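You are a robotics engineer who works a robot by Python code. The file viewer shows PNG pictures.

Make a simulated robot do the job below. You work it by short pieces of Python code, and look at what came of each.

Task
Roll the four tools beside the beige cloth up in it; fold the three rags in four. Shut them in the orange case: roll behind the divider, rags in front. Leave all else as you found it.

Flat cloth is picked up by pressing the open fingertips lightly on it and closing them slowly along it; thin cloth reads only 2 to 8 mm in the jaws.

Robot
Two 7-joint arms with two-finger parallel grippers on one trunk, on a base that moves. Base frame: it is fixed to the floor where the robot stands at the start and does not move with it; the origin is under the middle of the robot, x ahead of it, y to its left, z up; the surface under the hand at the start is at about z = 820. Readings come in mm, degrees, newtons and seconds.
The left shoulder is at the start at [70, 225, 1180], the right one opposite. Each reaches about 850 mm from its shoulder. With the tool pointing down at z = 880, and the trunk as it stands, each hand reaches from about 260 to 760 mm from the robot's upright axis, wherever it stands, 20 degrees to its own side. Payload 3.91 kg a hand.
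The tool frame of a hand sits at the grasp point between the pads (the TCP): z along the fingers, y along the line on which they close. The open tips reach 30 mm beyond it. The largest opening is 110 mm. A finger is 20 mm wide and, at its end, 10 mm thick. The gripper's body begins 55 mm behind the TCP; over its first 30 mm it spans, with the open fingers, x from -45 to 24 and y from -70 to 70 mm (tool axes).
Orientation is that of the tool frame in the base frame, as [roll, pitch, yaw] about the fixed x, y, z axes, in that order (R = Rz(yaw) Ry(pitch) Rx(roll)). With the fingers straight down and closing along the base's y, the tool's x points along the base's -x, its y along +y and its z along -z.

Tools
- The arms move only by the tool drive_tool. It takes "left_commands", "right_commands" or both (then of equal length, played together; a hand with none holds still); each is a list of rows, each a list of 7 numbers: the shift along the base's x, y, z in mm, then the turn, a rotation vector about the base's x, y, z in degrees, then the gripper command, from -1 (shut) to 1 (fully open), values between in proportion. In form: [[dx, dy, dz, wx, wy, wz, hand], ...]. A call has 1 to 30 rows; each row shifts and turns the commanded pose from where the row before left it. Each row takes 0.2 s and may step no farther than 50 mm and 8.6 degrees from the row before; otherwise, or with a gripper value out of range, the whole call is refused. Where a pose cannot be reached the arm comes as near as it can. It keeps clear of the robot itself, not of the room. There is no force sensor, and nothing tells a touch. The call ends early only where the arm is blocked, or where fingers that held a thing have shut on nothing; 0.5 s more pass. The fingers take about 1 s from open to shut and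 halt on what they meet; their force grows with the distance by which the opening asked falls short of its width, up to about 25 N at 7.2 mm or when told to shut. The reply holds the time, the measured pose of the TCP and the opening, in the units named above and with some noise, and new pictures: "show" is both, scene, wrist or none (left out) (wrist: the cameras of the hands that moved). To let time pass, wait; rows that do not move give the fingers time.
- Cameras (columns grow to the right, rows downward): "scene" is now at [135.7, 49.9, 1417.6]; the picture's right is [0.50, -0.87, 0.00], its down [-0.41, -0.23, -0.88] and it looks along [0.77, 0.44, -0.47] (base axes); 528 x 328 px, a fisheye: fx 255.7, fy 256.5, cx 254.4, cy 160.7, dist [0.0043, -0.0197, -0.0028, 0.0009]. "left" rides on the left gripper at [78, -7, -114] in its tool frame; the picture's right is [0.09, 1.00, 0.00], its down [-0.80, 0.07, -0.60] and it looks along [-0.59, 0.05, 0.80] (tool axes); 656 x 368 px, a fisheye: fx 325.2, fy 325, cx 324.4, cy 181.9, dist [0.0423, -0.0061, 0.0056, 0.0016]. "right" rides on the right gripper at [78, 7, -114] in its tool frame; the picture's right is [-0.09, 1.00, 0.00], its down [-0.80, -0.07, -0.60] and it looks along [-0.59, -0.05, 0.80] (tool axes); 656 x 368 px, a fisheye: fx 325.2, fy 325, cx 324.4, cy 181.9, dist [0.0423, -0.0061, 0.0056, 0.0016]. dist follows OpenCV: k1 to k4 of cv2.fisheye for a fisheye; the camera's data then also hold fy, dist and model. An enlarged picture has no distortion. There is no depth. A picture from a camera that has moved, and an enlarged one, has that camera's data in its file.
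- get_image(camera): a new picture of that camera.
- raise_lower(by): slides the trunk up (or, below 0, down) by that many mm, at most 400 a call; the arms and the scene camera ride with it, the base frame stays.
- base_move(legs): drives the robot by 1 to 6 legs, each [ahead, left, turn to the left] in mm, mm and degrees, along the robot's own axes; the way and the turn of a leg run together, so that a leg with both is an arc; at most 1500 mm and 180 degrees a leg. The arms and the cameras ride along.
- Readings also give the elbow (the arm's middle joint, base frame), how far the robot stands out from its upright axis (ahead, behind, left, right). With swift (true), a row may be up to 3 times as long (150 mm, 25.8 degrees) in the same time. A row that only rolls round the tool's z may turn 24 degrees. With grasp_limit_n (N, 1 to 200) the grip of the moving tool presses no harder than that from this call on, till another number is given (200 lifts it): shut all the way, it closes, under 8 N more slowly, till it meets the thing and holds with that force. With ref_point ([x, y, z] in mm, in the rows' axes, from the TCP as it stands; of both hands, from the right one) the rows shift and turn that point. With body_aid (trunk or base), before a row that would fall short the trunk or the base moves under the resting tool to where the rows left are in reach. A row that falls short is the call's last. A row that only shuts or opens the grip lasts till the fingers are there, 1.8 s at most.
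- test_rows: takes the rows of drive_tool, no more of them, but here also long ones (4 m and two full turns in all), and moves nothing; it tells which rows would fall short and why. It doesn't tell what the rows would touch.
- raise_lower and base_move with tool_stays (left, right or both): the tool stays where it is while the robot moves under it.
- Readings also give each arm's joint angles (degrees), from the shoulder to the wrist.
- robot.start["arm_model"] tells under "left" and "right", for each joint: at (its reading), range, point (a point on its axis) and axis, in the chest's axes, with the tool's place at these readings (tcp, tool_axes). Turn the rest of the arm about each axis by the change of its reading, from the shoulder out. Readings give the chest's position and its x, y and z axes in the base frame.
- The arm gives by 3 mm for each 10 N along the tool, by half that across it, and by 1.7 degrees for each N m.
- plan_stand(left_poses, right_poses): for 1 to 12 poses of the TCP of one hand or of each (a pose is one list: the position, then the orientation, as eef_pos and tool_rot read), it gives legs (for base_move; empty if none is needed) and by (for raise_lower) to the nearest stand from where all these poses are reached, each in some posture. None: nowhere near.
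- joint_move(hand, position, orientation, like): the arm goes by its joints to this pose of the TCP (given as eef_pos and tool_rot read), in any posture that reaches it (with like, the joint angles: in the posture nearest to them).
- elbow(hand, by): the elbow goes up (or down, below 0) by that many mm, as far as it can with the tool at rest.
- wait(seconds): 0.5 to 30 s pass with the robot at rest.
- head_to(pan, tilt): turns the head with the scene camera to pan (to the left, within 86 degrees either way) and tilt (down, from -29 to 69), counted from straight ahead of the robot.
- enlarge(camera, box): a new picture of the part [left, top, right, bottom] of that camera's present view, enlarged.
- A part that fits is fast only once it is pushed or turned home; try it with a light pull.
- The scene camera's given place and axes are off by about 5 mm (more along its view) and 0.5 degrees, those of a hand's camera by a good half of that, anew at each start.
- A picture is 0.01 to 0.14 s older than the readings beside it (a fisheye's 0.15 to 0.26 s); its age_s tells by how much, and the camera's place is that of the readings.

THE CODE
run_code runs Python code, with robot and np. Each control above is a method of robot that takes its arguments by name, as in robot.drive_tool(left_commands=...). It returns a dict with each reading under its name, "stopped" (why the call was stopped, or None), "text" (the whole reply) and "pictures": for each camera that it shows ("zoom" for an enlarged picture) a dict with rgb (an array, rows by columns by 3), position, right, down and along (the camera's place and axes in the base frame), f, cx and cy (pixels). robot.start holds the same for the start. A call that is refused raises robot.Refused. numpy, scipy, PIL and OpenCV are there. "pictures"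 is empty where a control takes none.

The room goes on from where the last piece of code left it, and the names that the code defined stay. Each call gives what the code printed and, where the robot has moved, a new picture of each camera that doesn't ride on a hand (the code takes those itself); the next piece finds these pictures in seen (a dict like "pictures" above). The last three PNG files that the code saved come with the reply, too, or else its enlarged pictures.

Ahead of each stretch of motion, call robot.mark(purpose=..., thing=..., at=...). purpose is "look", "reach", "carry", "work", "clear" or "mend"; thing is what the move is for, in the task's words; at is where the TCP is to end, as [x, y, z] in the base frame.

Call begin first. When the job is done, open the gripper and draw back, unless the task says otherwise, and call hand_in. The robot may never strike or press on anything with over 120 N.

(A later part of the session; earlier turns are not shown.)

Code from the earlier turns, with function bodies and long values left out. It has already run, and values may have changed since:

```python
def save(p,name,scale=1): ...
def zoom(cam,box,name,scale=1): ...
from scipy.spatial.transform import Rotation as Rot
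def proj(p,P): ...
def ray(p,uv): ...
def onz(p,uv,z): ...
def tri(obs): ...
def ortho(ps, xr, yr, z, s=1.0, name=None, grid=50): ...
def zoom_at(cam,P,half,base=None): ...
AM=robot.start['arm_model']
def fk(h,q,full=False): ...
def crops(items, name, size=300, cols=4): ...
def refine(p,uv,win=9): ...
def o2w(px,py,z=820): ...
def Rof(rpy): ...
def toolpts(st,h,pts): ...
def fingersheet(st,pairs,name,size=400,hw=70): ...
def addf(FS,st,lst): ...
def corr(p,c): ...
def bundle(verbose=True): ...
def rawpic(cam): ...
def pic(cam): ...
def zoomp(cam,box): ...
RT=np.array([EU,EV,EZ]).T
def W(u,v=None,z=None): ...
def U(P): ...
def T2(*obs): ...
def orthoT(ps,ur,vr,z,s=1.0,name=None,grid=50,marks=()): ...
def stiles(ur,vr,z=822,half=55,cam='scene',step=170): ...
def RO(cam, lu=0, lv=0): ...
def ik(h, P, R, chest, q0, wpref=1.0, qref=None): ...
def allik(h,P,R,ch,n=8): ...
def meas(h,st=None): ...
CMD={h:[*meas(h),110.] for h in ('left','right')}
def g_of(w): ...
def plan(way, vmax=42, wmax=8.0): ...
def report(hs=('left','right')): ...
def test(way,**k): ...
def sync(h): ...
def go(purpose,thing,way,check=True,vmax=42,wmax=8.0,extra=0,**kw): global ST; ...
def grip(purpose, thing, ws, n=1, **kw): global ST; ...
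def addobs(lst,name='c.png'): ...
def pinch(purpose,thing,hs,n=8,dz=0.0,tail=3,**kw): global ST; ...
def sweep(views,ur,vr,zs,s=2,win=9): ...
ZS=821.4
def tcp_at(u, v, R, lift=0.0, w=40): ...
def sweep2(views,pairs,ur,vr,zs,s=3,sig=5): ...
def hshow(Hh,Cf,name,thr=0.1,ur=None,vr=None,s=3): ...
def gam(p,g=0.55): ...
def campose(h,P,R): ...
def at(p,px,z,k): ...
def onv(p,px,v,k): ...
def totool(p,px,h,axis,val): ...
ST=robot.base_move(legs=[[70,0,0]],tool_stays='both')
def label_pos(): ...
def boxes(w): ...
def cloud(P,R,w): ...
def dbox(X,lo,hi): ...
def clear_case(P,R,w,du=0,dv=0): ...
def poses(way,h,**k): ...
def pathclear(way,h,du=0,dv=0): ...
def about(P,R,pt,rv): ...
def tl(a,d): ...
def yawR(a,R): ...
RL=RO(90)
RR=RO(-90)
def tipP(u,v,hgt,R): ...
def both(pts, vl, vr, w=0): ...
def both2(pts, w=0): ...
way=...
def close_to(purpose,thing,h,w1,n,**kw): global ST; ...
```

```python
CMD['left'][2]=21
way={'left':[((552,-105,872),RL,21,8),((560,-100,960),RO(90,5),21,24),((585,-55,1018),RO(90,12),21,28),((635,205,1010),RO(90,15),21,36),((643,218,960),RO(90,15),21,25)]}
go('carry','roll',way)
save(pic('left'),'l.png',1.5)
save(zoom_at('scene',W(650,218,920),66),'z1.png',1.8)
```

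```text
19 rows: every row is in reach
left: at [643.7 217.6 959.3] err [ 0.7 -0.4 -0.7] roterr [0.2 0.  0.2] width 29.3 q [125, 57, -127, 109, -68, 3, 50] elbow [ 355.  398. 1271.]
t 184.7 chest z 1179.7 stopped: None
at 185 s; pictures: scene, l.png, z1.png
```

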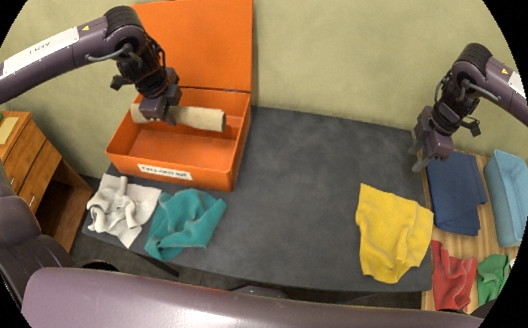

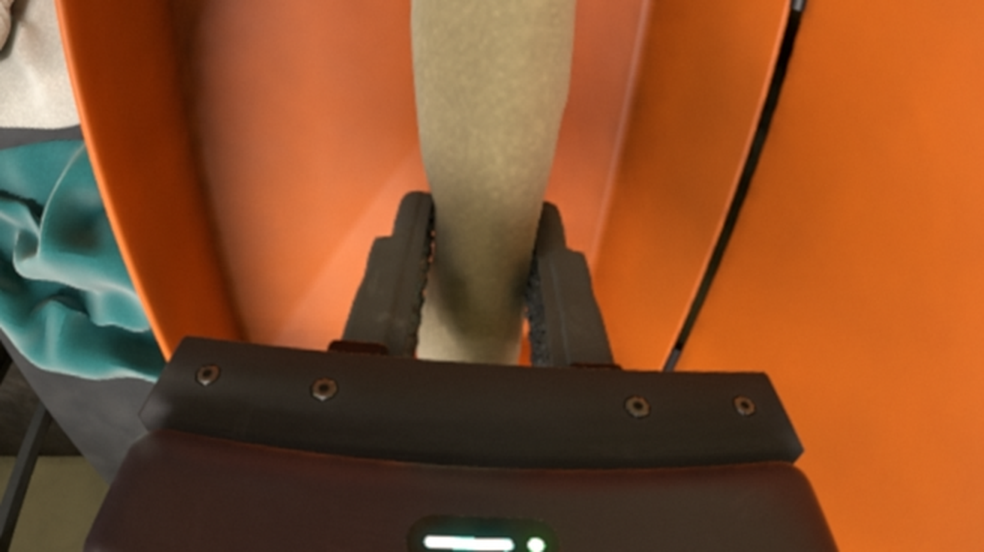

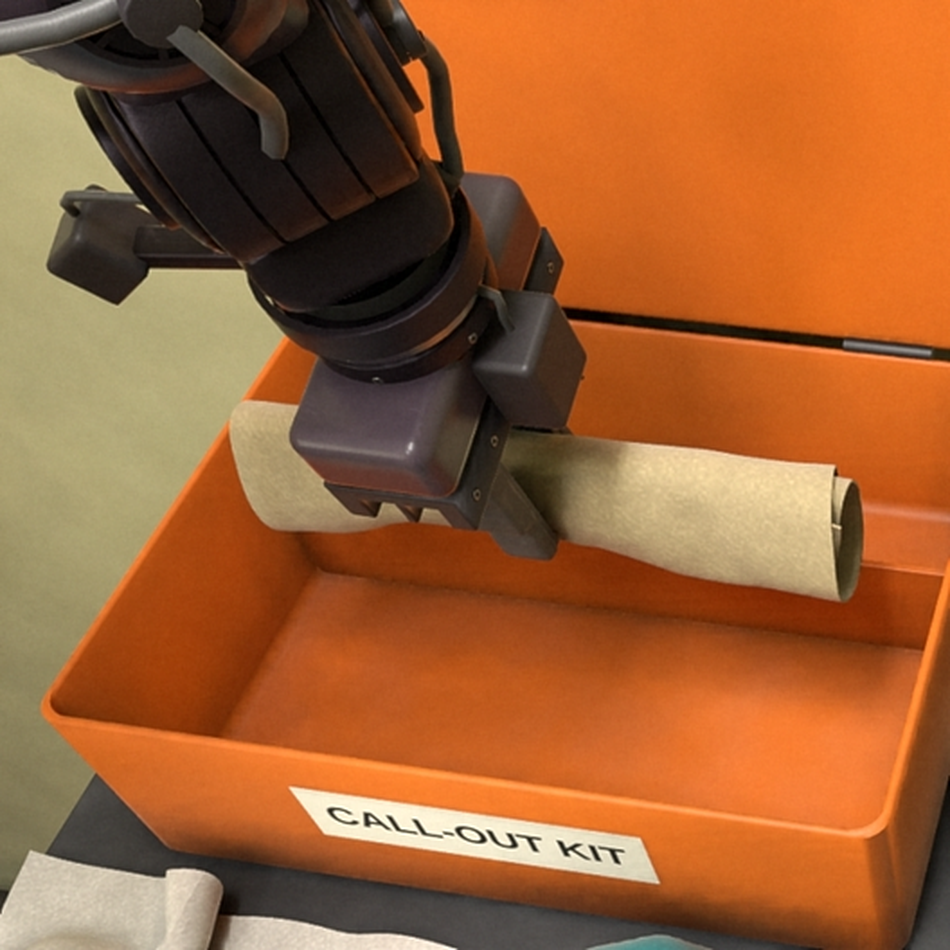

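```python
save(gam(zoom_at('scene',W(655,100,935),18),0.7),'z1.png',1.6)
save(gam(zoom_at('scene',W(655,330,935),18),0.7),'z2.png',1.6)
R15=RO(90,15)
def tp(u,v,z,R): return np.array([u,v,z],float)-R[:,2]*30
for u in (734,738,742):
    for w in (30,42): print(u,w,clear_case(tp(u,218,834,R15),R15,w,-2,-2))
```

```text
734 30 {'front': 122.2, 'rear': 10.9, 'right': 119.1, 'left': 68.4, 'div': 3.8, 'floor': 3.5, 'lid': 10.4, 'wall': 63.9, 'table': 8.1}
734 42 {'front': 122.2, 'rear': 5.1, 'right': 119.1, 'left': 68.4, 'div': -2.0, 'floor': 2.0, 'lid': 10.4, 'wall': 63.9, 'table': 6.6}
738 30 {'front': 126.0, 'rear': 6.9, 'right': 119.1, 'left': 68.4, 'div': 7.8, 'floor': 3.5, 'lid': 6.4, 'wall': 59.9, 'table': 8.1}
738 42 {'front': 126.0, 'rear': 1.1, 'right': 119.1, 'left': 68.4, 'div': 2.0, 'floor': 2.0, 'lid': 6.4, 'wall': 59.9, 'table': 6.6}
742 30 {'front': 129.9, 'rear': 2.9, 'right': 119.1, 'left': 68.4, 'div': 11.4, 'floor': 3.5, 'lid': 2.5, 'wall': 55.9, 'table': 8.1}
742 42 {'front': 129.9, 'rear': -1.7, 'right': 119.1, 'left': 68.4, 'div': 5.6, 'floor': 2.0, 'lid': 2.5, 'wall': 55.9, 'table': 6.6}
at 185 s; pictures: z1.png, z2.png
```

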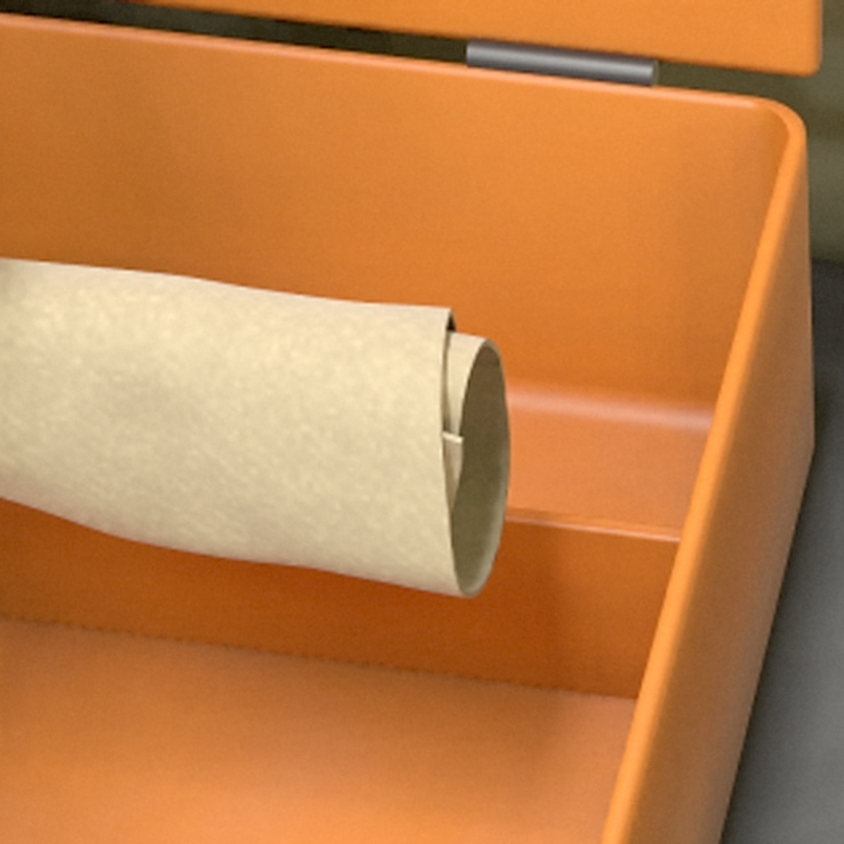

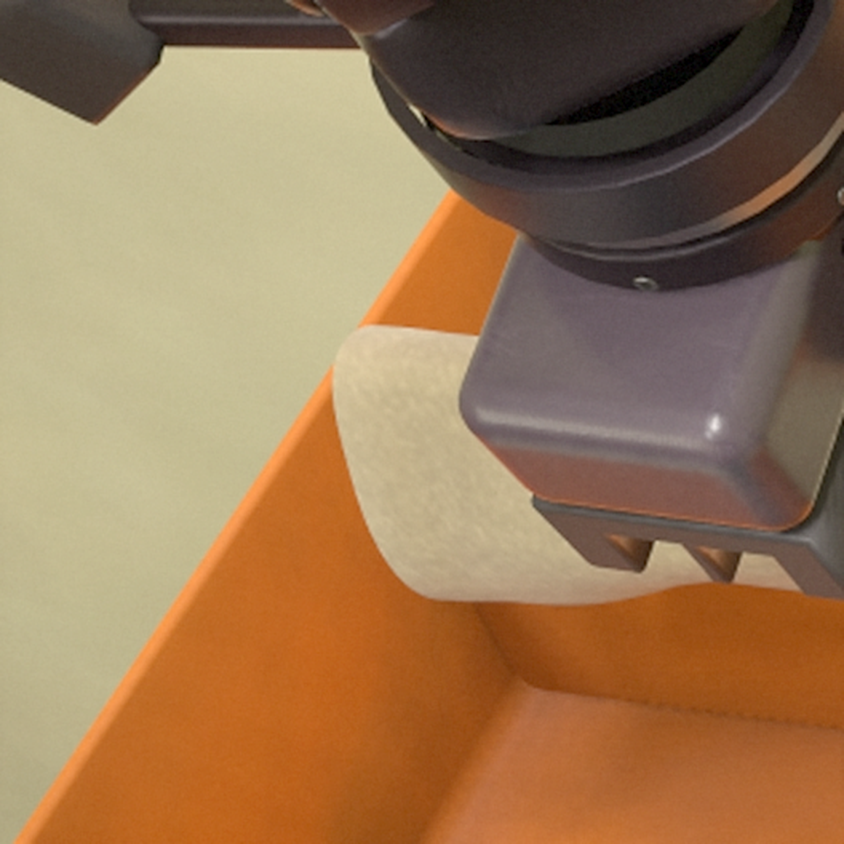

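```python
way={'left':[(tp(650,218,900,R15),R15,21,14),(tp(712,218,895,R15),R15,21,14),(tp(729,218,872,R15),R15,21,10),(tp(738,218,836,R15),R15,21,8)]}
print({k:min(clear_case(P,R,30,-2,-2)[k] for P,R,w in poses(way,'left')) for k in ('div','rear','lid','floor')})
go('carry','roll',way)
save(pic('left'),'l.png',1.5)
save(gam(zoom_at('scene',W(730,218,860),50),0.8),'z1.png',1.8)
```

```text
{'div': 7.9, 'rear': 6.9, 'lid': 6.7, 'floor': 5.5}
15 rows: every row is in reach
left: at [730.8 217.7 864.3] err [ 0.6 -0.3 -0.7] roterr [0.1 0.  0.2] width 29.3 q [105, 44, -125, 85, -55, 3, 42] elbow [ 426.  349. 1228.]
t 188.7 chest z 1178.4 stopped: None
at 189 s; pictures: scene, l.png, z1.png
```

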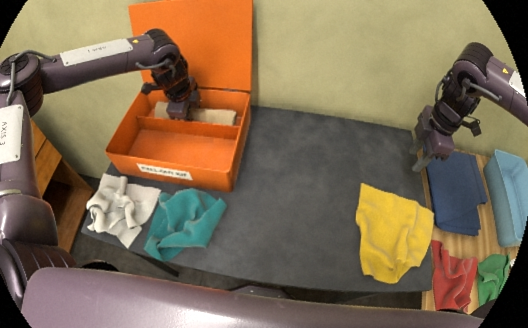

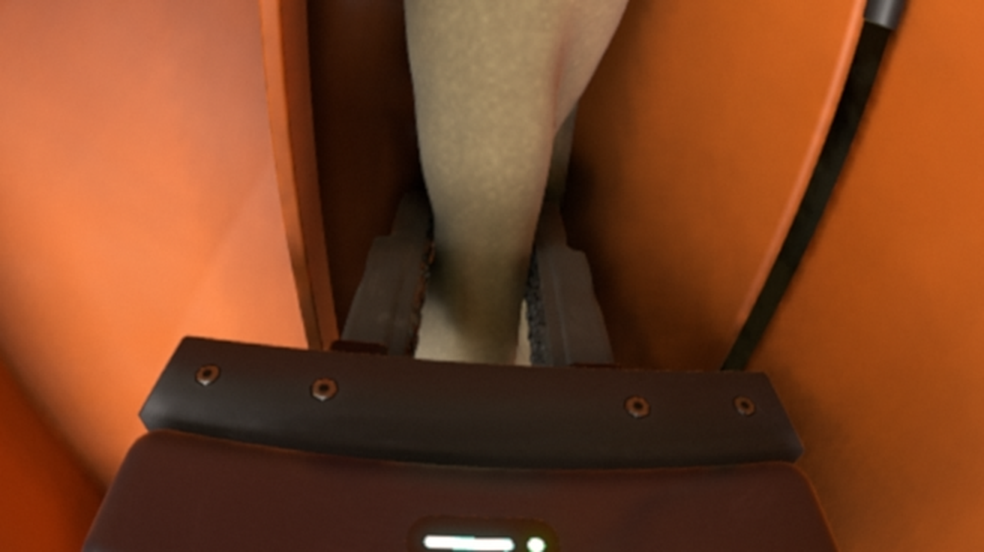

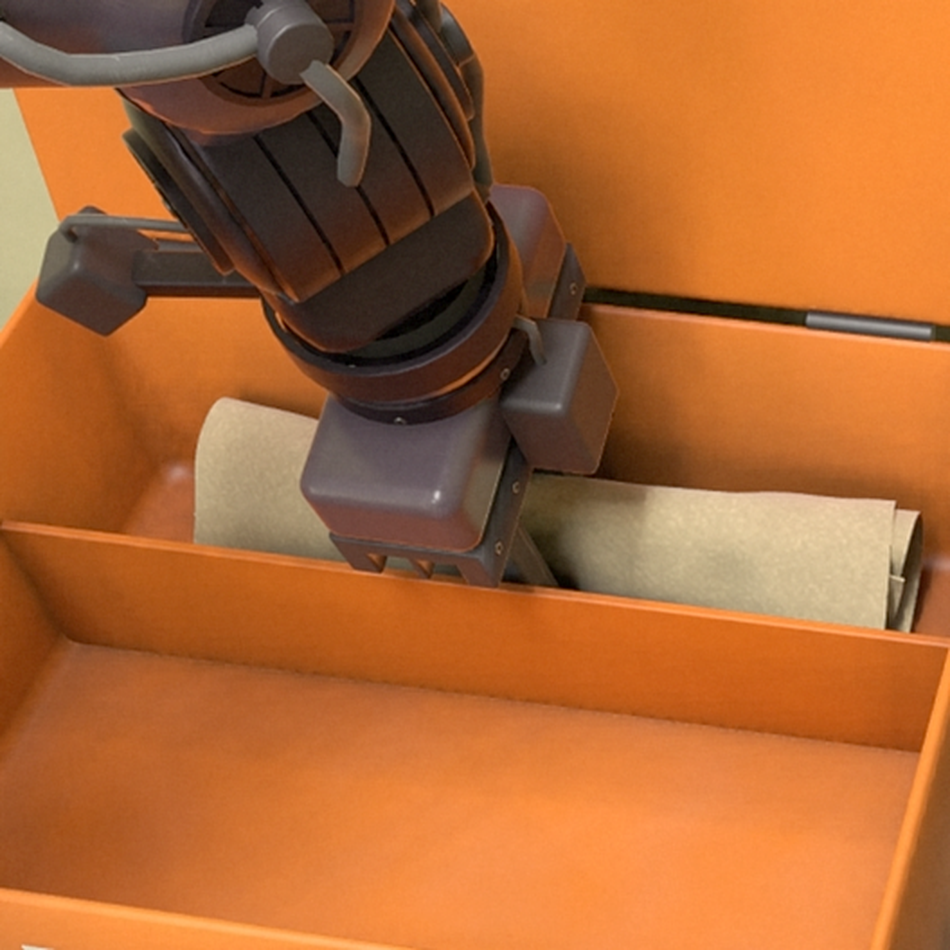

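```python
grip('clear','roll',{'left':41},grasp_limit_n=200)
P1=CMD['left'][0]
way={'left':[(P1+[-6,0,28],R15,41,8),(P1+[-22,0,90],R15,41,18)]}
print({k:min(clear_case(P,R,41,-2,-2)[k] for P,R,w in poses(way,'left')) for k in ('div','rear','lid','floor')})
go('clear','roll',way)
save(gam(pic('left'),0.8),'l.png',1.5)
save(gam(zoom_at('scene',W(730,218,860),50),0.8),'z1.png',1.8)
orthoT([gam(p,0.8) for p in stiles((670,790),(60,300),845,cam='left',step=120)],(670,790),(50,330),845,4,'o2.png',grid=20);
```

```text
left: at [730.  218.  864.6] err [-0.2 -0.  -0.4] roterr [0.1 0.1 0.2] width 41.0 q [106, 44, -125, 85, -55, 3, 42] elbow [ 426.  350. 1228.]
t 189.8 chest z 1178.4 stopped: None
{'div': 3.1, 'rear': 2.5, 'lid': 8.4, 'floor': 8.6}
8 rows: every row is in reach
left: at [708.3 217.3 955. ] err [ 0.1 -0.7  0. ] roterr [0.1 0.  0.2] width 41.0 q [117, 48, -123, 93, -66, 7, 44] elbow [ 397.  367. 1266.]
t 192.1 chest z 1178.3 stopped: None
at 192 s; pictures: scene, l.png, z1.png, o2.png
```

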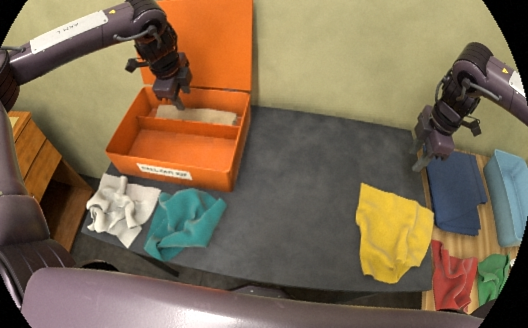

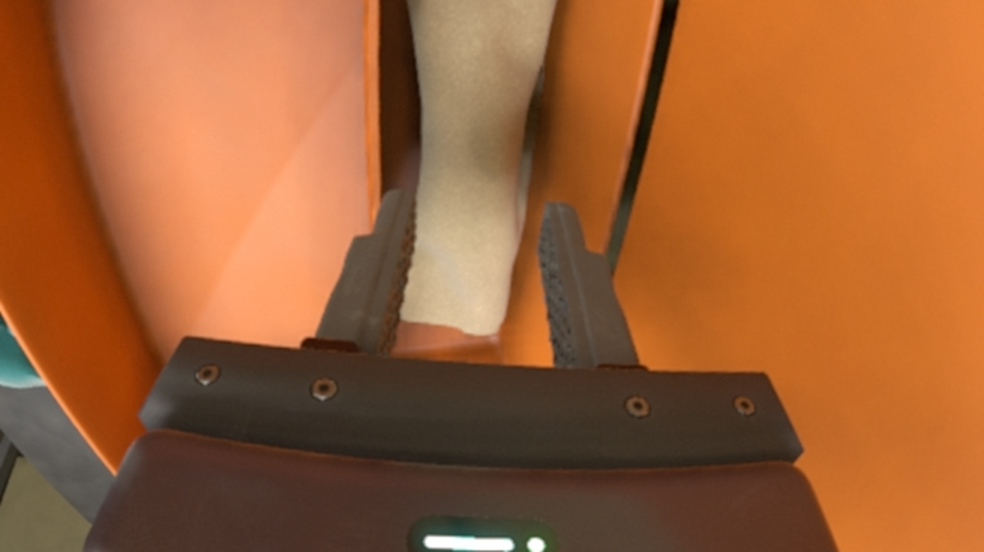

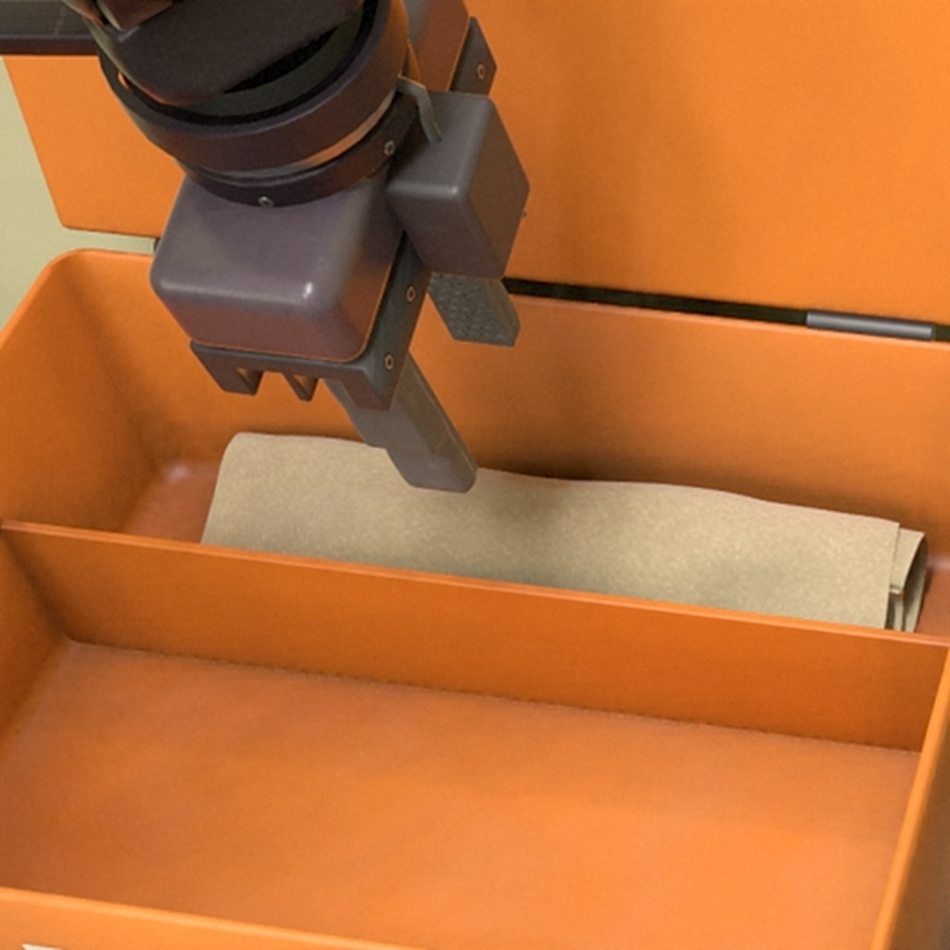

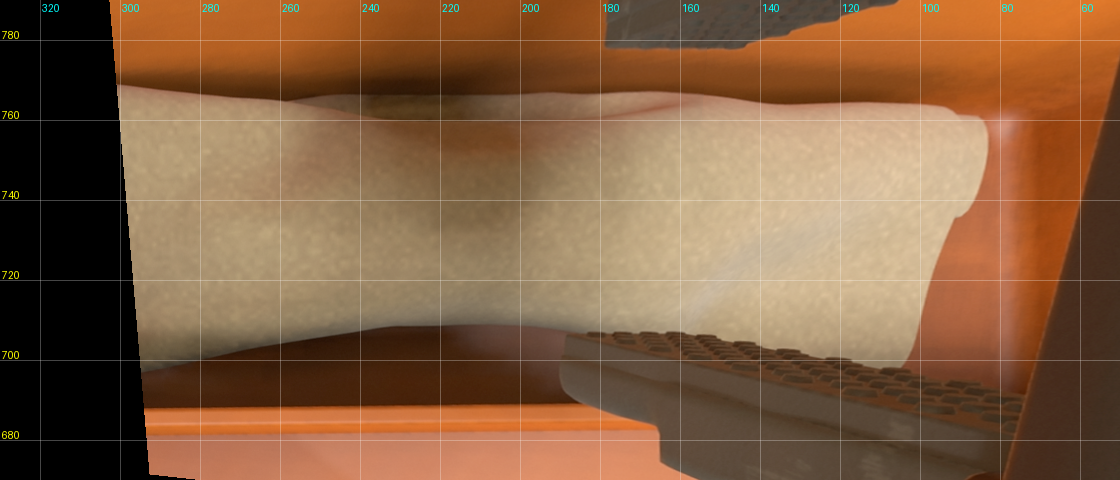

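```python
ts=stiles((320,660),(-520,440),step=150)
orthoT(ts,(310,680),(-520,440),821,1.55,'o1.png',grid=50);
orthoT(stiles((325,540),(20,440),822,step=110),(325,540),(20,440),821,3.3,'o2.png',grid=20);
def tiltd(cam,a):
    # lean about the closing axis: a>0 moves the wrist toward the camera side (fingers point away from the camera)
    c=np.radians(cam); return RO(cam,-a*np.cos(c),-a*np.sin(c))
for a in (0,15,25):
    R=tiltd(37,a); print(a,end=' ')
    test({'left':[((640,100,1000),RO(80),40),((600,-200,950),R,40),(tcp_at(585,-283,R,0),R,40)]})
```

```text
0 14 rows: left hand would fall short: row 12, 13, 14 (row 12: the arm would meet the robot's body; short by 33.0 mm and 0.0 degrees; no clear posture reaches the last pose from here; it does with the base 0.0 mm ahead and -100.0 to the left; it does with the tool turned by [-10.0, -11.0, 0.0] degrees about the base axes; with body_aid the robot looks for a place from which the rows are in reach)
15 14 rows: left hand would fall short: row 13, 14 (row 13: the arm would meet the robot's body; short by 31.0 mm and 0.0 degrees; no clear posture reaches the last pose from here; it does with the base 100.0 mm ahead and 0.0 to the left; it does with the tool turned by [1.0, -15.0, 3.0] degrees about the base axes; with body_aid the robot looks for a place from which the rows are in reach)
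25 14 rows: left hand would fall short: row 13, 14 (row 13: the arm would meet the robot's body; short by 7.0 mm and 0.0 degrees; no clear posture reaches the last pose from here; it does with the base 100.0 mm ahead and 0.0 to the left; it does with the tool turned by [2.0, -14.0, 4.0] degrees about the base axes; with body_aid the robot looks for a place from which the rows are in reach)
at 192 s; pictures: scene, o1.png, o2.png
```

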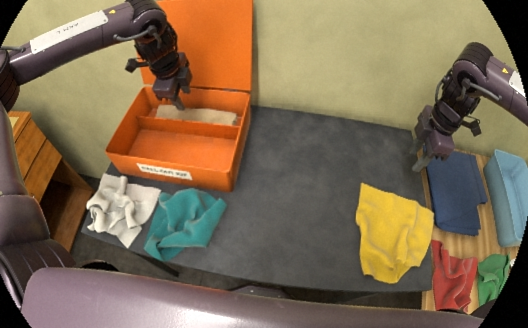

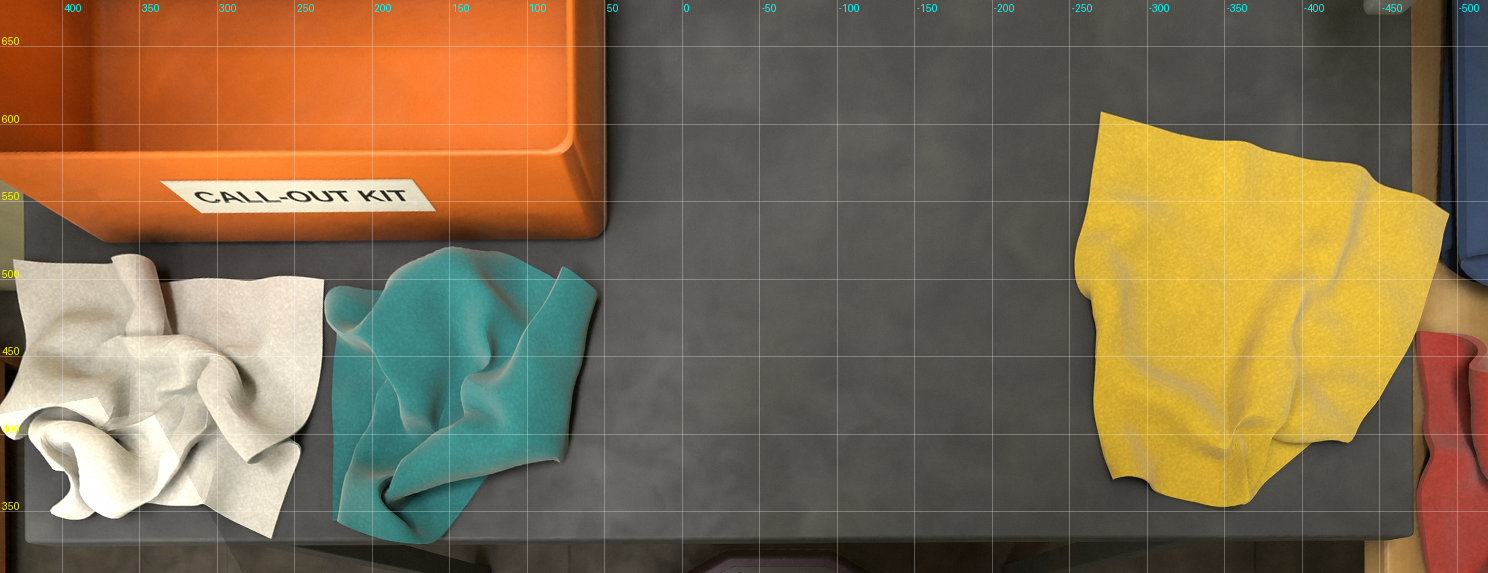

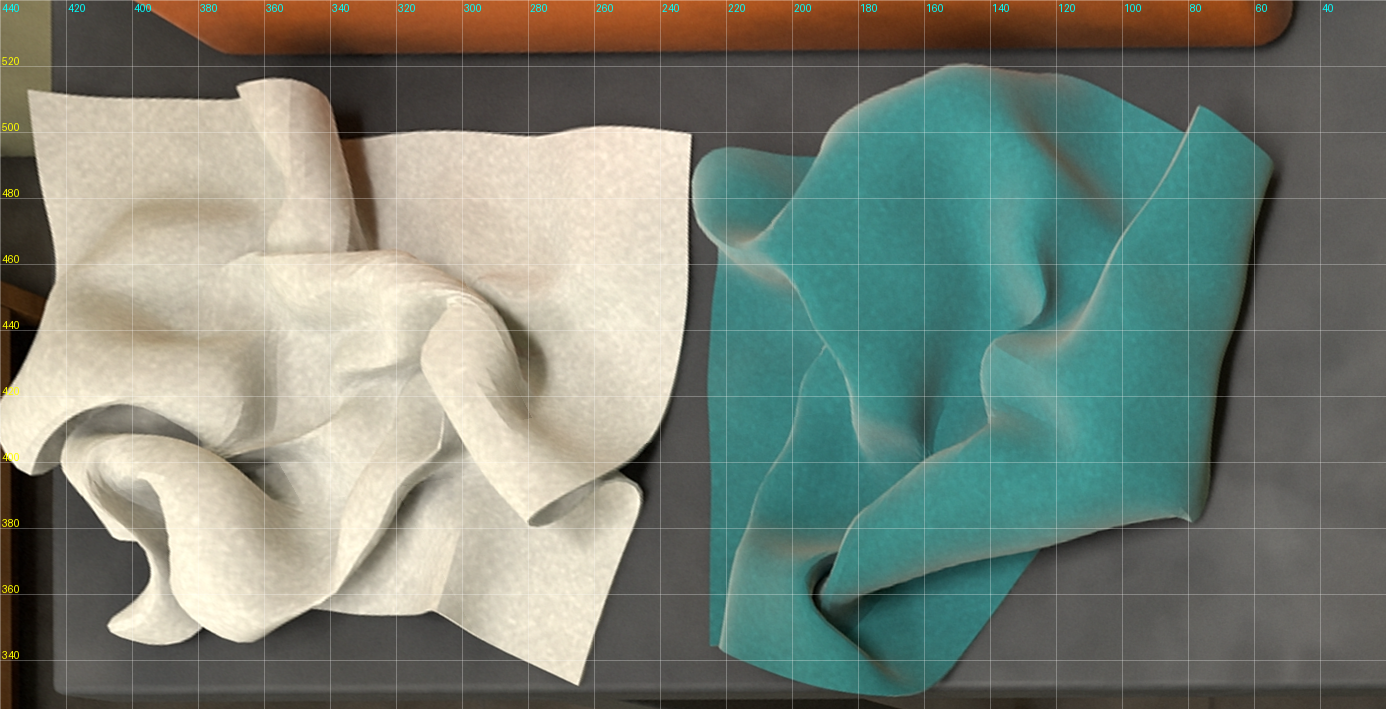

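```python
report()
p=pic('scene'); save(p,'s.png',2)
tiles=stiles((320,840),(-520,460),ZS)
orthoT(tiles,(320,840),(-520,460),ZS,1.5,'o.png',grid=50)
```

```text
left: at [708.3 217.3 955. ] err [ 0.1 -0.7  0. ] roterr [0.1 0.  0.2] width 41.0 q [117, 48, -123, 93, -66, 7, 44] elbow [ 397.  367. 1266.]
right: at [ 619.7 -371.1  960.7] err [-0.3 -1.1  0.7] roterr [-0.   0.1 -0. ] width 39.9 q [130, 49, -136, 102, -71, 21, 47] elbow [ 371. -513. 1301.]
t 192.1 chest z 1178.3 stopped: None
at 192 s; pictures: s.png, o.png
```

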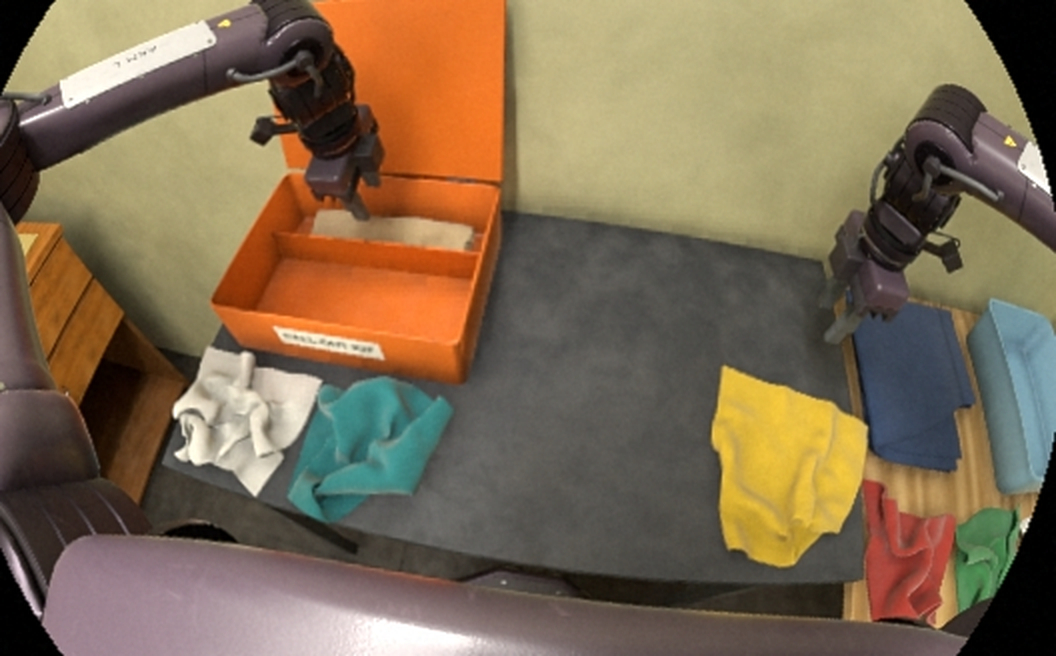

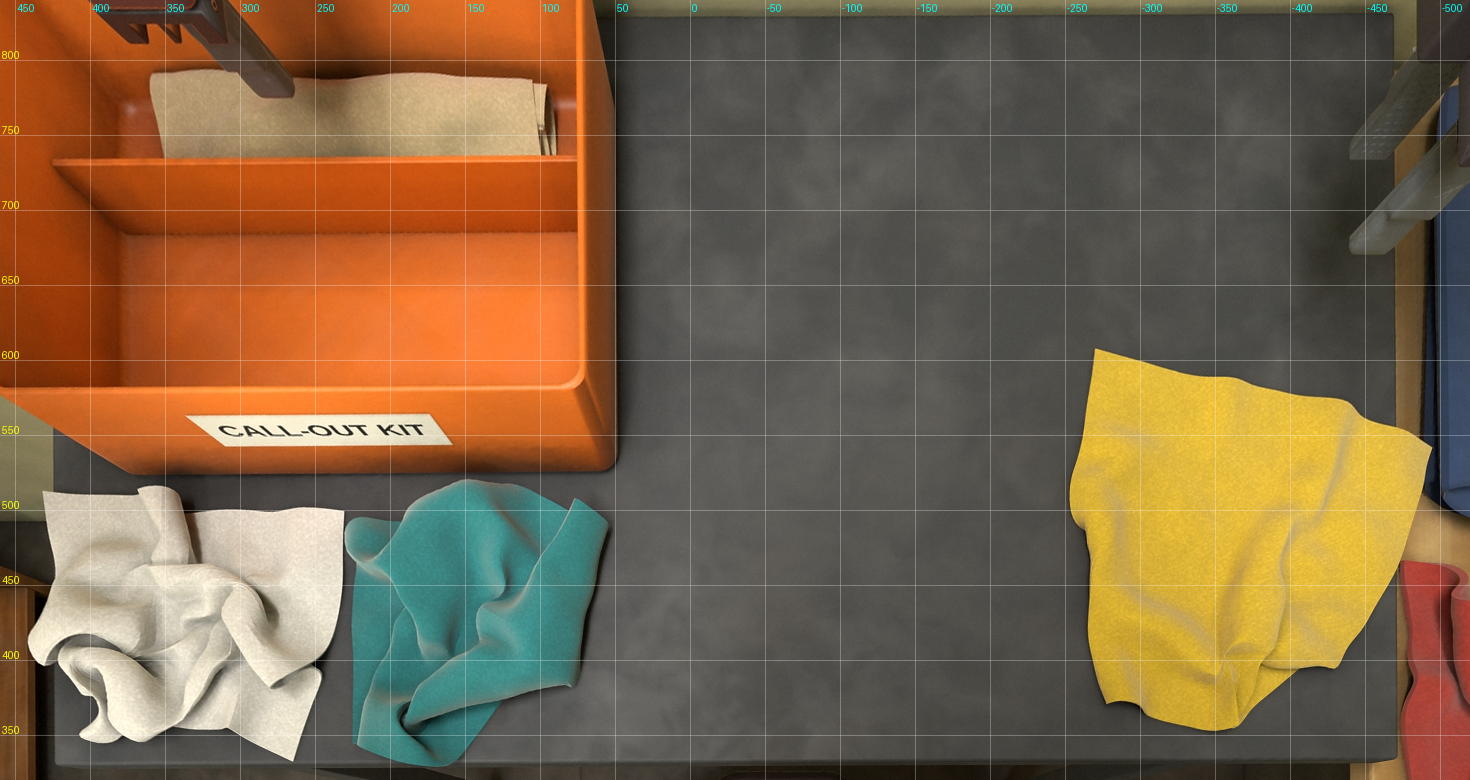

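```python
def rawtest(poses_):
    # poses_: {h:[(P,R,w),...]} long rows
    rows={}
    for h,l in poses_.items():
        P,R=CMD[h][0],CMD[h][1]; rr=[]
        for P1,R1,w in l:
            rr.append([*map(float,RT@(P1-P)),*map(float,np.degrees(RT@Rot.from_matrix(R1@R.T).as_rotvec())),g_of(w)]); P,R=P1,R1
        rows[h+'_commands']=rr
    return robot.test_rows(**rows)['text']
def contact(u,v,R,lift=0.0,w=40):
    # TCP such that the lowest tip edge (mean of both fingers) is at (u,v,ZS+lift)
    sx=-np.sign(R[2,0]) if abs(R[2,0])>0.05 else 0
    t=R@np.array([sx*9.5,0,30.]); return np.array([u,v,ZS+lift])-t
vc=-72
for cam,lean,b in ((45,30,42),(45,35,42),(55,30,44),(60,25,44),(45,40,42)):
    RLc,RRc=tiltd(cam,lean),tiltd(-cam,lean)
    L=[(contact(660,vc+150,RLc,100),RLc,40),(contact(660,vc+b,RLc,0),RLc,40)]
    Rr=[(contact(660,vc-150,RRc,100),RRc,40),(contact(660,vc-b,RRc,0),RRc,40)]
    for f in (0.33,0.66,1.0):
        Q=Rot.from_rotvec(np.radians([0,-70*f,0])).as_matrix()
        for l,R0 in ((L,RLc),(Rr,RRc)):
            c=l[1][0]+R0@np.array([0,0,25.]); c2=np.array([560+100*np.cos(np.pi*f),c[1],c[2]+20*f+85*np.sin(np.pi*f)]); R1=Q@R0
            l.append((c2-R1@np.array([0,0,25.]),R1,0))
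    print(cam,lean,b,rawtest({'left':L,'right':Rr}))
t=stiles((330,630),(-510,-240),ZS,step=100)
orthoT(t,(330,630),(-510,-240),ZS,3.5,'o.png',grid=20)
```

```text
45 30 42 left hand would fall short: row 5 (row 5: joint 4 at its end (1 is at the shoulder); short by 49.0 mm and 12.0 degrees; the last pose is in reach with the trunk moved by 50.0 mm; with body_aid the robot looks for a place from which the rows are in reach)
right hand would fall short: row 5 (row 5: joint 4 at its end (1 is at the shoulder); short by 49.0 mm and 12.0 degrees; the last pose is in reach with the trunk moved by 50.0 mm; with body_aid the robot looks for a place from which the rows are in reach)
45 35 42 left hand would fall short: row 5 (row 5: joint 4 at its end (1 is at the shoulder); short by 50.0 mm and 13.0 degrees; another posture of the arm reaches the last pose; with body_aid the robot looks for a place from which the rows are in reach)
right hand would fall short: row 5 (row 5: joint 4 at its end (1 is at the shoulder); short by 58.0 mm and 15.0 degrees; the last pose is in reach with the trunk moved by 50.0 mm; with body_aid the robot looks for a place from which the rows are in reach)
55 30 44 left hand would fall short: row 5 (row 5: joint 4 at its end (1 is at the shoulder); short by 77.0 mm and 20.0 degrees; the last pose is in reach with the trunk moved by 50.0 mm; with body_aid the robot looks for a place from which the rows are in reach)
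right hand would fall short: row 5 (row 5: joint 4 at its end (1 is at the shoulder); short by 81.0 mm and 21.0 degrees; the last pose is in reach with the trunk moved by 50.0 mm; with body_aid the robot looks for a place from which the rows are in reach)
60 25 44 left hand would fall short: row 5 (row 5: joint 4 at its end (1 is at the shoulder); short by 80.0 mm and 20.0 degrees; another posture of the arm reaches the last pose; with body_aid the robot looks for a place from which the rows are in reach)
right hand would fall short: row 5 (row 5: joint 4, 5 at its end (1 is at the shoulder); short by 71.0 mm and 18.0 degrees; another posture of the arm reaches the last pose; with body_aid the robot looks for a place from which the rows are in reach)
45 40 42 left hand would fall short: row 5 (row 5: joint 4 at its end (1 is at the shoulder); short by 39.0 mm and 10.0 degrees; the last pose is in reach with the trunk moved by 50.0 mm; with body_aid the robot looks for a place from which the rows are in reach)
right hand would fall short: row 5 (row 5: joint 4 at its end (1 is at the shoulder); short by 47.0 mm and 12.0 degrees; the last pose is in reach with the trunk moved by 50.0 mm; with body_aid the robot looks for a place from which the rows are in reach)
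at 192 s; pictures: scene, o.png
```

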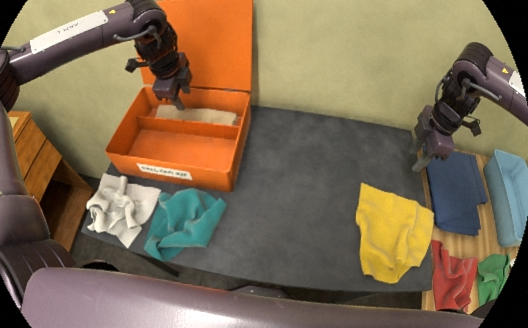

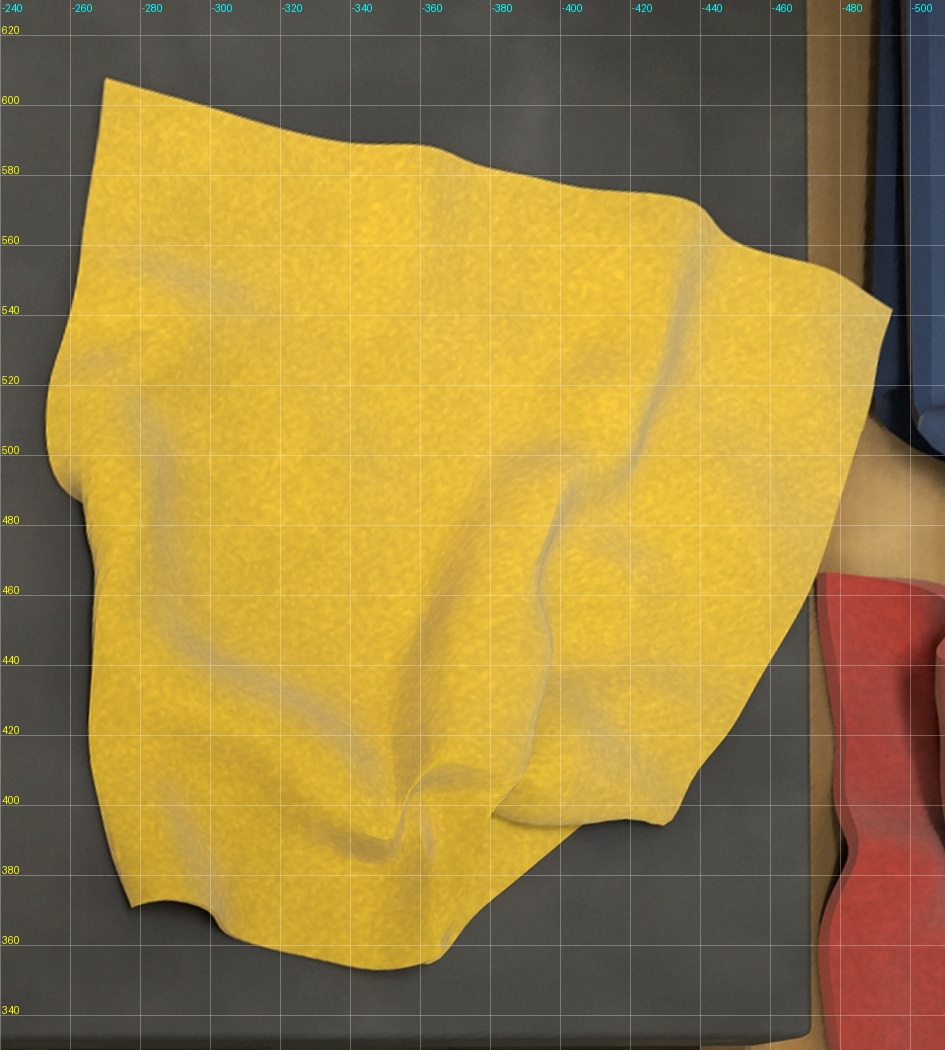

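```python
def marg(h,P,R,ch,q0=None):
    rg=np.array(AM[h]['range']); q0=np.array(ST[h+'_joint angles']) if q0 is None else q0
    q,e,el=ik(h,P,R,np.array(ch,float),q0); m=np.minimum(q-rg[:,0],rg[:,1]-q)
    return f"{'ok' if e<1 else 'NO%.0f'%e}({m.min():.0f}@{m.argmin()+1})"
print(U(ST['chest position']))
def fold2keys(uf,vc,cam=45,lean=30,b=42,th=65):
    out={}
    for h,s in (('left',1),('right',-1)):
        R0=tiltd(s*cam,lean); P0=contact(uf-18,vc+s*b,R0); c=P0+R0@np.array([0,0,25.]); l=[(P0,R0)]
        for f in (0.5,1.0):
            R1=Rot.from_rotvec(np.radians([0,-th*f,0])).as_matrix()@R0
            c2=np.array([uf-120+102*np.cos(np.pi*f),c[1],c[2]+20*f+85*np.sin(np.pi*f)]); l.append((c2-R1@np.array([0,0,25.]),R1))
        out[h]=l
    return out
for bu in (138,108,78):
  for z in (1178,1240):
    ch=(bu,-150,z,0); K=fold2keys(690,-150)
    s=' '.join(marg(h,P,R,ch) for h in K for P,R in K[h])
    # first fold: held edge on the right
    s2=' '.join(marg(h,np.array([u,v,zz]),RO(c),ch) for h,u,c in (('left',672,-45),('right',468,-135)) for v,zz in ((-230,1100),(-130,960),(-220,860)))
    s3=' '.join(marg(h,np.array([u,v,zz]),RO(c),ch) for h,u,c in (('left',468,135),('right',672,45)) for v,zz in ((-70,1100),(-170,960),(-80,860)))
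    print(bu,z,'|',s,'|',s2,'|',s3,'|',marg('left',np.array([585,-285,850.]),RO(34),ch))
```

```text
[ 138.1627979   -70.88597377 1178.3       ]
138 1178 | ok(22@3) ok(24@4) ok(0@4) ok(22@3) ok(24@4) ok(0@4) | ok(5@2) ok(20@5) ok(11@2) ok(14@5) ok(18@7) ok(19@5) | ok(14@5) ok(18@7) ok(19@5) ok(4@2) ok(19@5) ok(10@2) | ok(6@2)
138 1240 | ok(22@3) ok(26@5) ok(10@4) ok(21@3) ok(26@5) ok(11@4) | ok(8@2) ok(19@5) ok(10@2) ok(14@4) ok(20@7) ok(19@5) | ok(14@4) ok(20@5) ok(19@5) ok(6@2) ok(19@5) ok(8@2) | ok(6@2)
108 1178 | ok(13@3) ok(25@5) ok(3@4) ok(13@3) ok(26@5) ok(3@4) | ok(1@2) ok(19@5) ok(6@2) ok(15@5) ok(20@5) ok(19@5) | ok(15@5) ok(20@5) ok(19@5) ok(0@2) ok(18@5) ok(4@2) | ok(4@2)
108 1240 | ok(8@3) ok(27@5) ok(12@4) ok(8@3) ok(27@5) ok(13@4) | ok(2@2) ok(18@5) ok(2@2) ok(17@5) ok(20@5) ok(19@5) | ok(17@5) ok(20@5) ok(19@5) ok(1@2) ok(18@5) ok(1@2) | ok(3@2)
78 1178 | ok(1@3) ok(26@5) ok(6@4) ok(0@3) ok(26@5) ok(7@4) | NO13(0@2) ok(17@3) NO2(0@2) ok(15@5) ok(20@5) ok(19@5) | ok(15@5) ok(20@5) ok(19@5) NO15(0@2) ok(17@3) NO5(0@2) | ok(0@2)
78 1240 | NO7(0@3) ok(27@5) ok(15@4) NO8(0@3) ok(27@5) ok(15@4) | NO5(0@2) ok(17@5) NO10(0@2) ok(17@5) ok(20@5) ok(19@5) | ok(17@5) ok(20@5) ok(19@5) NO8(0@2) ok(17@5) NO12(0@2) | NO1(0@2)
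at 192 s; pictures: none, as the robot has not moved
```

```python
robot.mark(purpose="reach",thing="yellow rag",at=[round(float(x),1) for x in W(586,-284,850)])
ST=robot.raise_lower(by=60)
ST=robot.base_move(legs=[[0,-75,0]])
print(ST['text']); sync('left'); sync('right'); print(U(ST['chest position']), CMD['left'][0], CMD['right'][0])
t=stiles((330,630),(-510,-240),ZS,step=150)
orthoT(t,(330,630),(-510,-240),ZS,3,'o.png',grid=20)
```

```text
time: 195.1
left_eef_pos: [667.8, 274.3, 1015.2]
left_tool_rot: [165.1, -0.2, 101.4]
left_width: 41.0
left_joint angles: [117.4, 48.2, -123.2, 93.4, -65.7, 6.6, 44.3]
left_elbow: [333.0, 362.0, 1327.0]
right_eef_pos: [695.1, -320.0, 1020.1]
right_tool_rot: [179.9, 0.1, -78.8]
right_width: 39.9
right_joint angles: [129.9, 49.1, -136.0, 102.4, -71.0, 21.2, 46.8]
right_elbow: [479.0, -506.0, 1361.0]
trunk travel left (down, up): [-734.0, 206.0]
robot x, y, heading: [161.8, -114.1, 11.0]
stands out: [620.0, 260.0, 520.0, 520.0]
chest position: [164.8, -119.0, 1239.0]
chest axes: [[0.9808, 0.1949, -0.0043], [-0.1949, 0.9808, 0.0013], [0.0045, -0.0004, 1.0]]
head pan, tilt: [10.0, 56.1]
[ 138.54752181 -148.74348457 1239.        ] [ 708.36033528  139.36629937 1015.2       ] [ 619.70693609 -448.91794724 1020.1       ]
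at 195 s; pictures: scene, o.png
```

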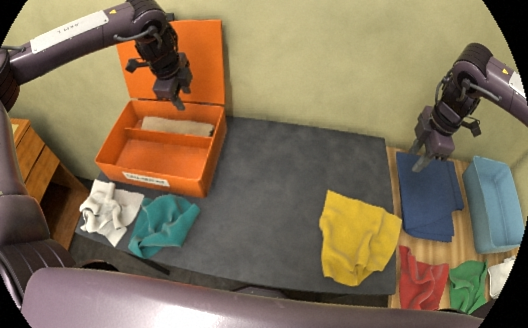

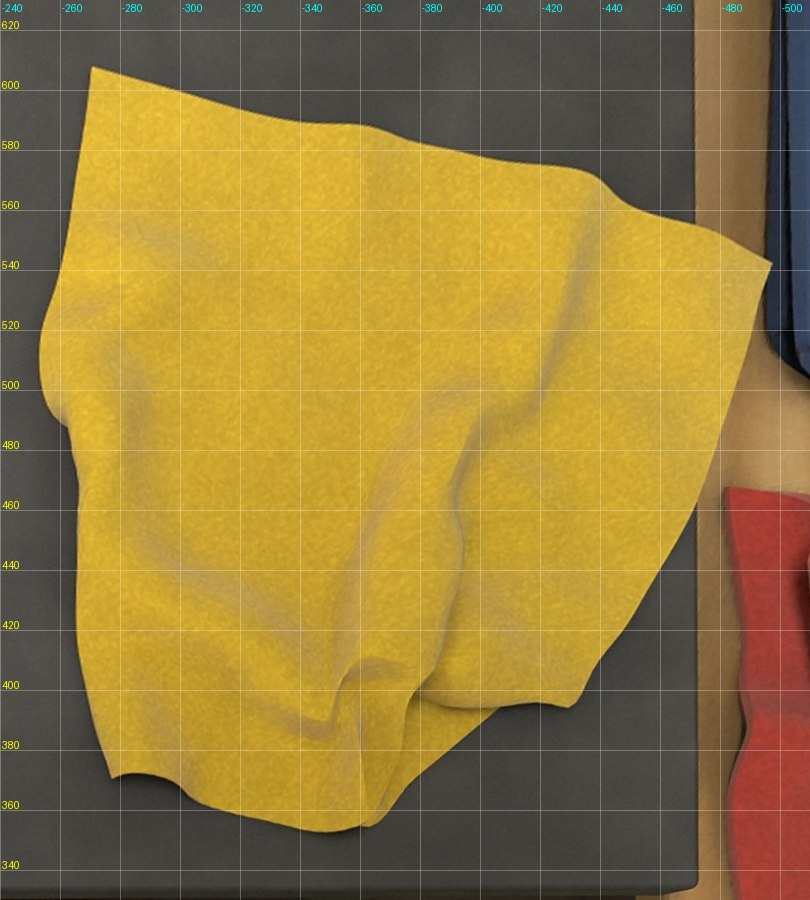

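```python
R=RO(33.5)
go("reach","yellow rag",{'left':[((660,-40,965),RO(68,6),40),((590,-272,885),R,40),((586,-284.5,862),R,40,20),((586,-284.5,849.6),R,40,9)]},extra=1)
pinch("reach","yellow rag",['left'],n=9,dz=0.5)
save(zoom_at('scene',W(586,-284,830),30),'z.png',1)
```

```text
14 rows: every row is in reach
left: at [ 585.7 -284.2  852.1] err [-0.3  0.3  2.5] roterr [-0.1 -0.1  0.1] width 39.9 q [90, -19, -118, 60, -65, 13, 26] elbow [ 481.  -35. 1229.]
t 198.7 chest z 1238.7 stopped: None
left: at [ 585.7 -284.2  852.3] err [-0.3  0.3  2.2] roterr [-0.2 -0.1  0. ] width 2.3 q [90, -19, -118, 61, -65, 13, 26] elbow [ 482.  -34. 1230.]
t 202.9 chest z 1238.7 stopped: None
at 203 s; pictures: scene, z.png
```

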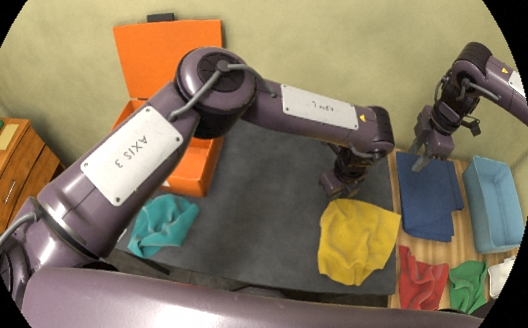

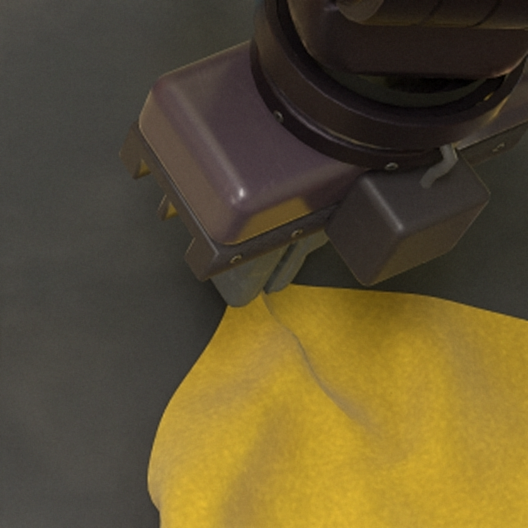

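```python
go("work","yellow rag",{'left':[((590,-272,862),None,0,16),((612,-205,862),RO(30),0,24)],'right':[((600,-440,985),RO(-82),40),((556,-408,905),RO(-64),40)]})
t=stiles((400,680),(-480,-180),ZS,step=150)
orthoT(t,(400,680),(-480,-180),ZS,3,'o.png',grid=20)
```

```text
5 rows: every row is in reach
left: at [ 611.3 -203.7  862.2] err [-0.7  1.3  0.2] roterr [-0.1  0.2 -0.1] width 2.3 q [94, -5, -119, 73, -63, 12, 20] elbow [ 501.   37. 1251.]
right: at [ 556.2 -406.8  905. ] err [0.2 1.2 0. ] roterr [ 0.2 -0.2  0.2] width 39.9 q [108, 55, -126, 114, -66, 1, 29] elbow [ 383. -608. 1286.]
t 204.4 chest z 1239.6 stopped: None
at 204 s; pictures: scene, o.png
```

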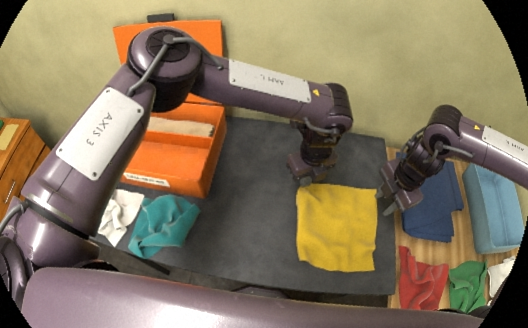

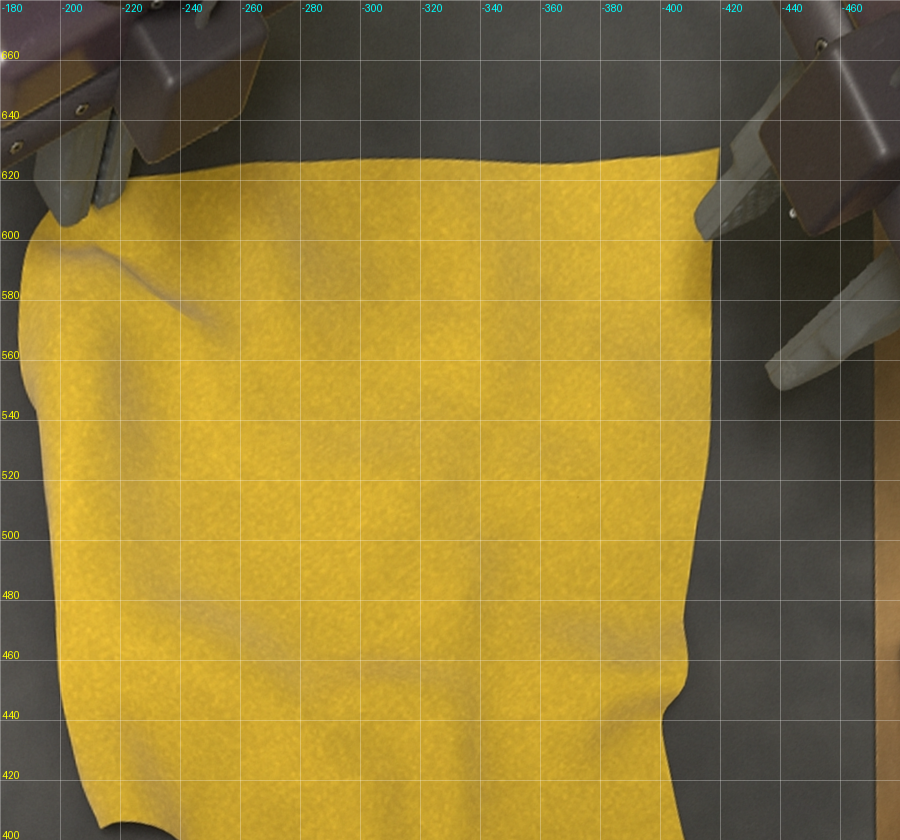

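```python
t=stiles((360,660),(-460,-160),ZS,step=100)
orthoT(t,(360,660),(-460,-160),ZS,3,'o.png',grid=20)
```

```text
at 204 s; pictures: o.png
```

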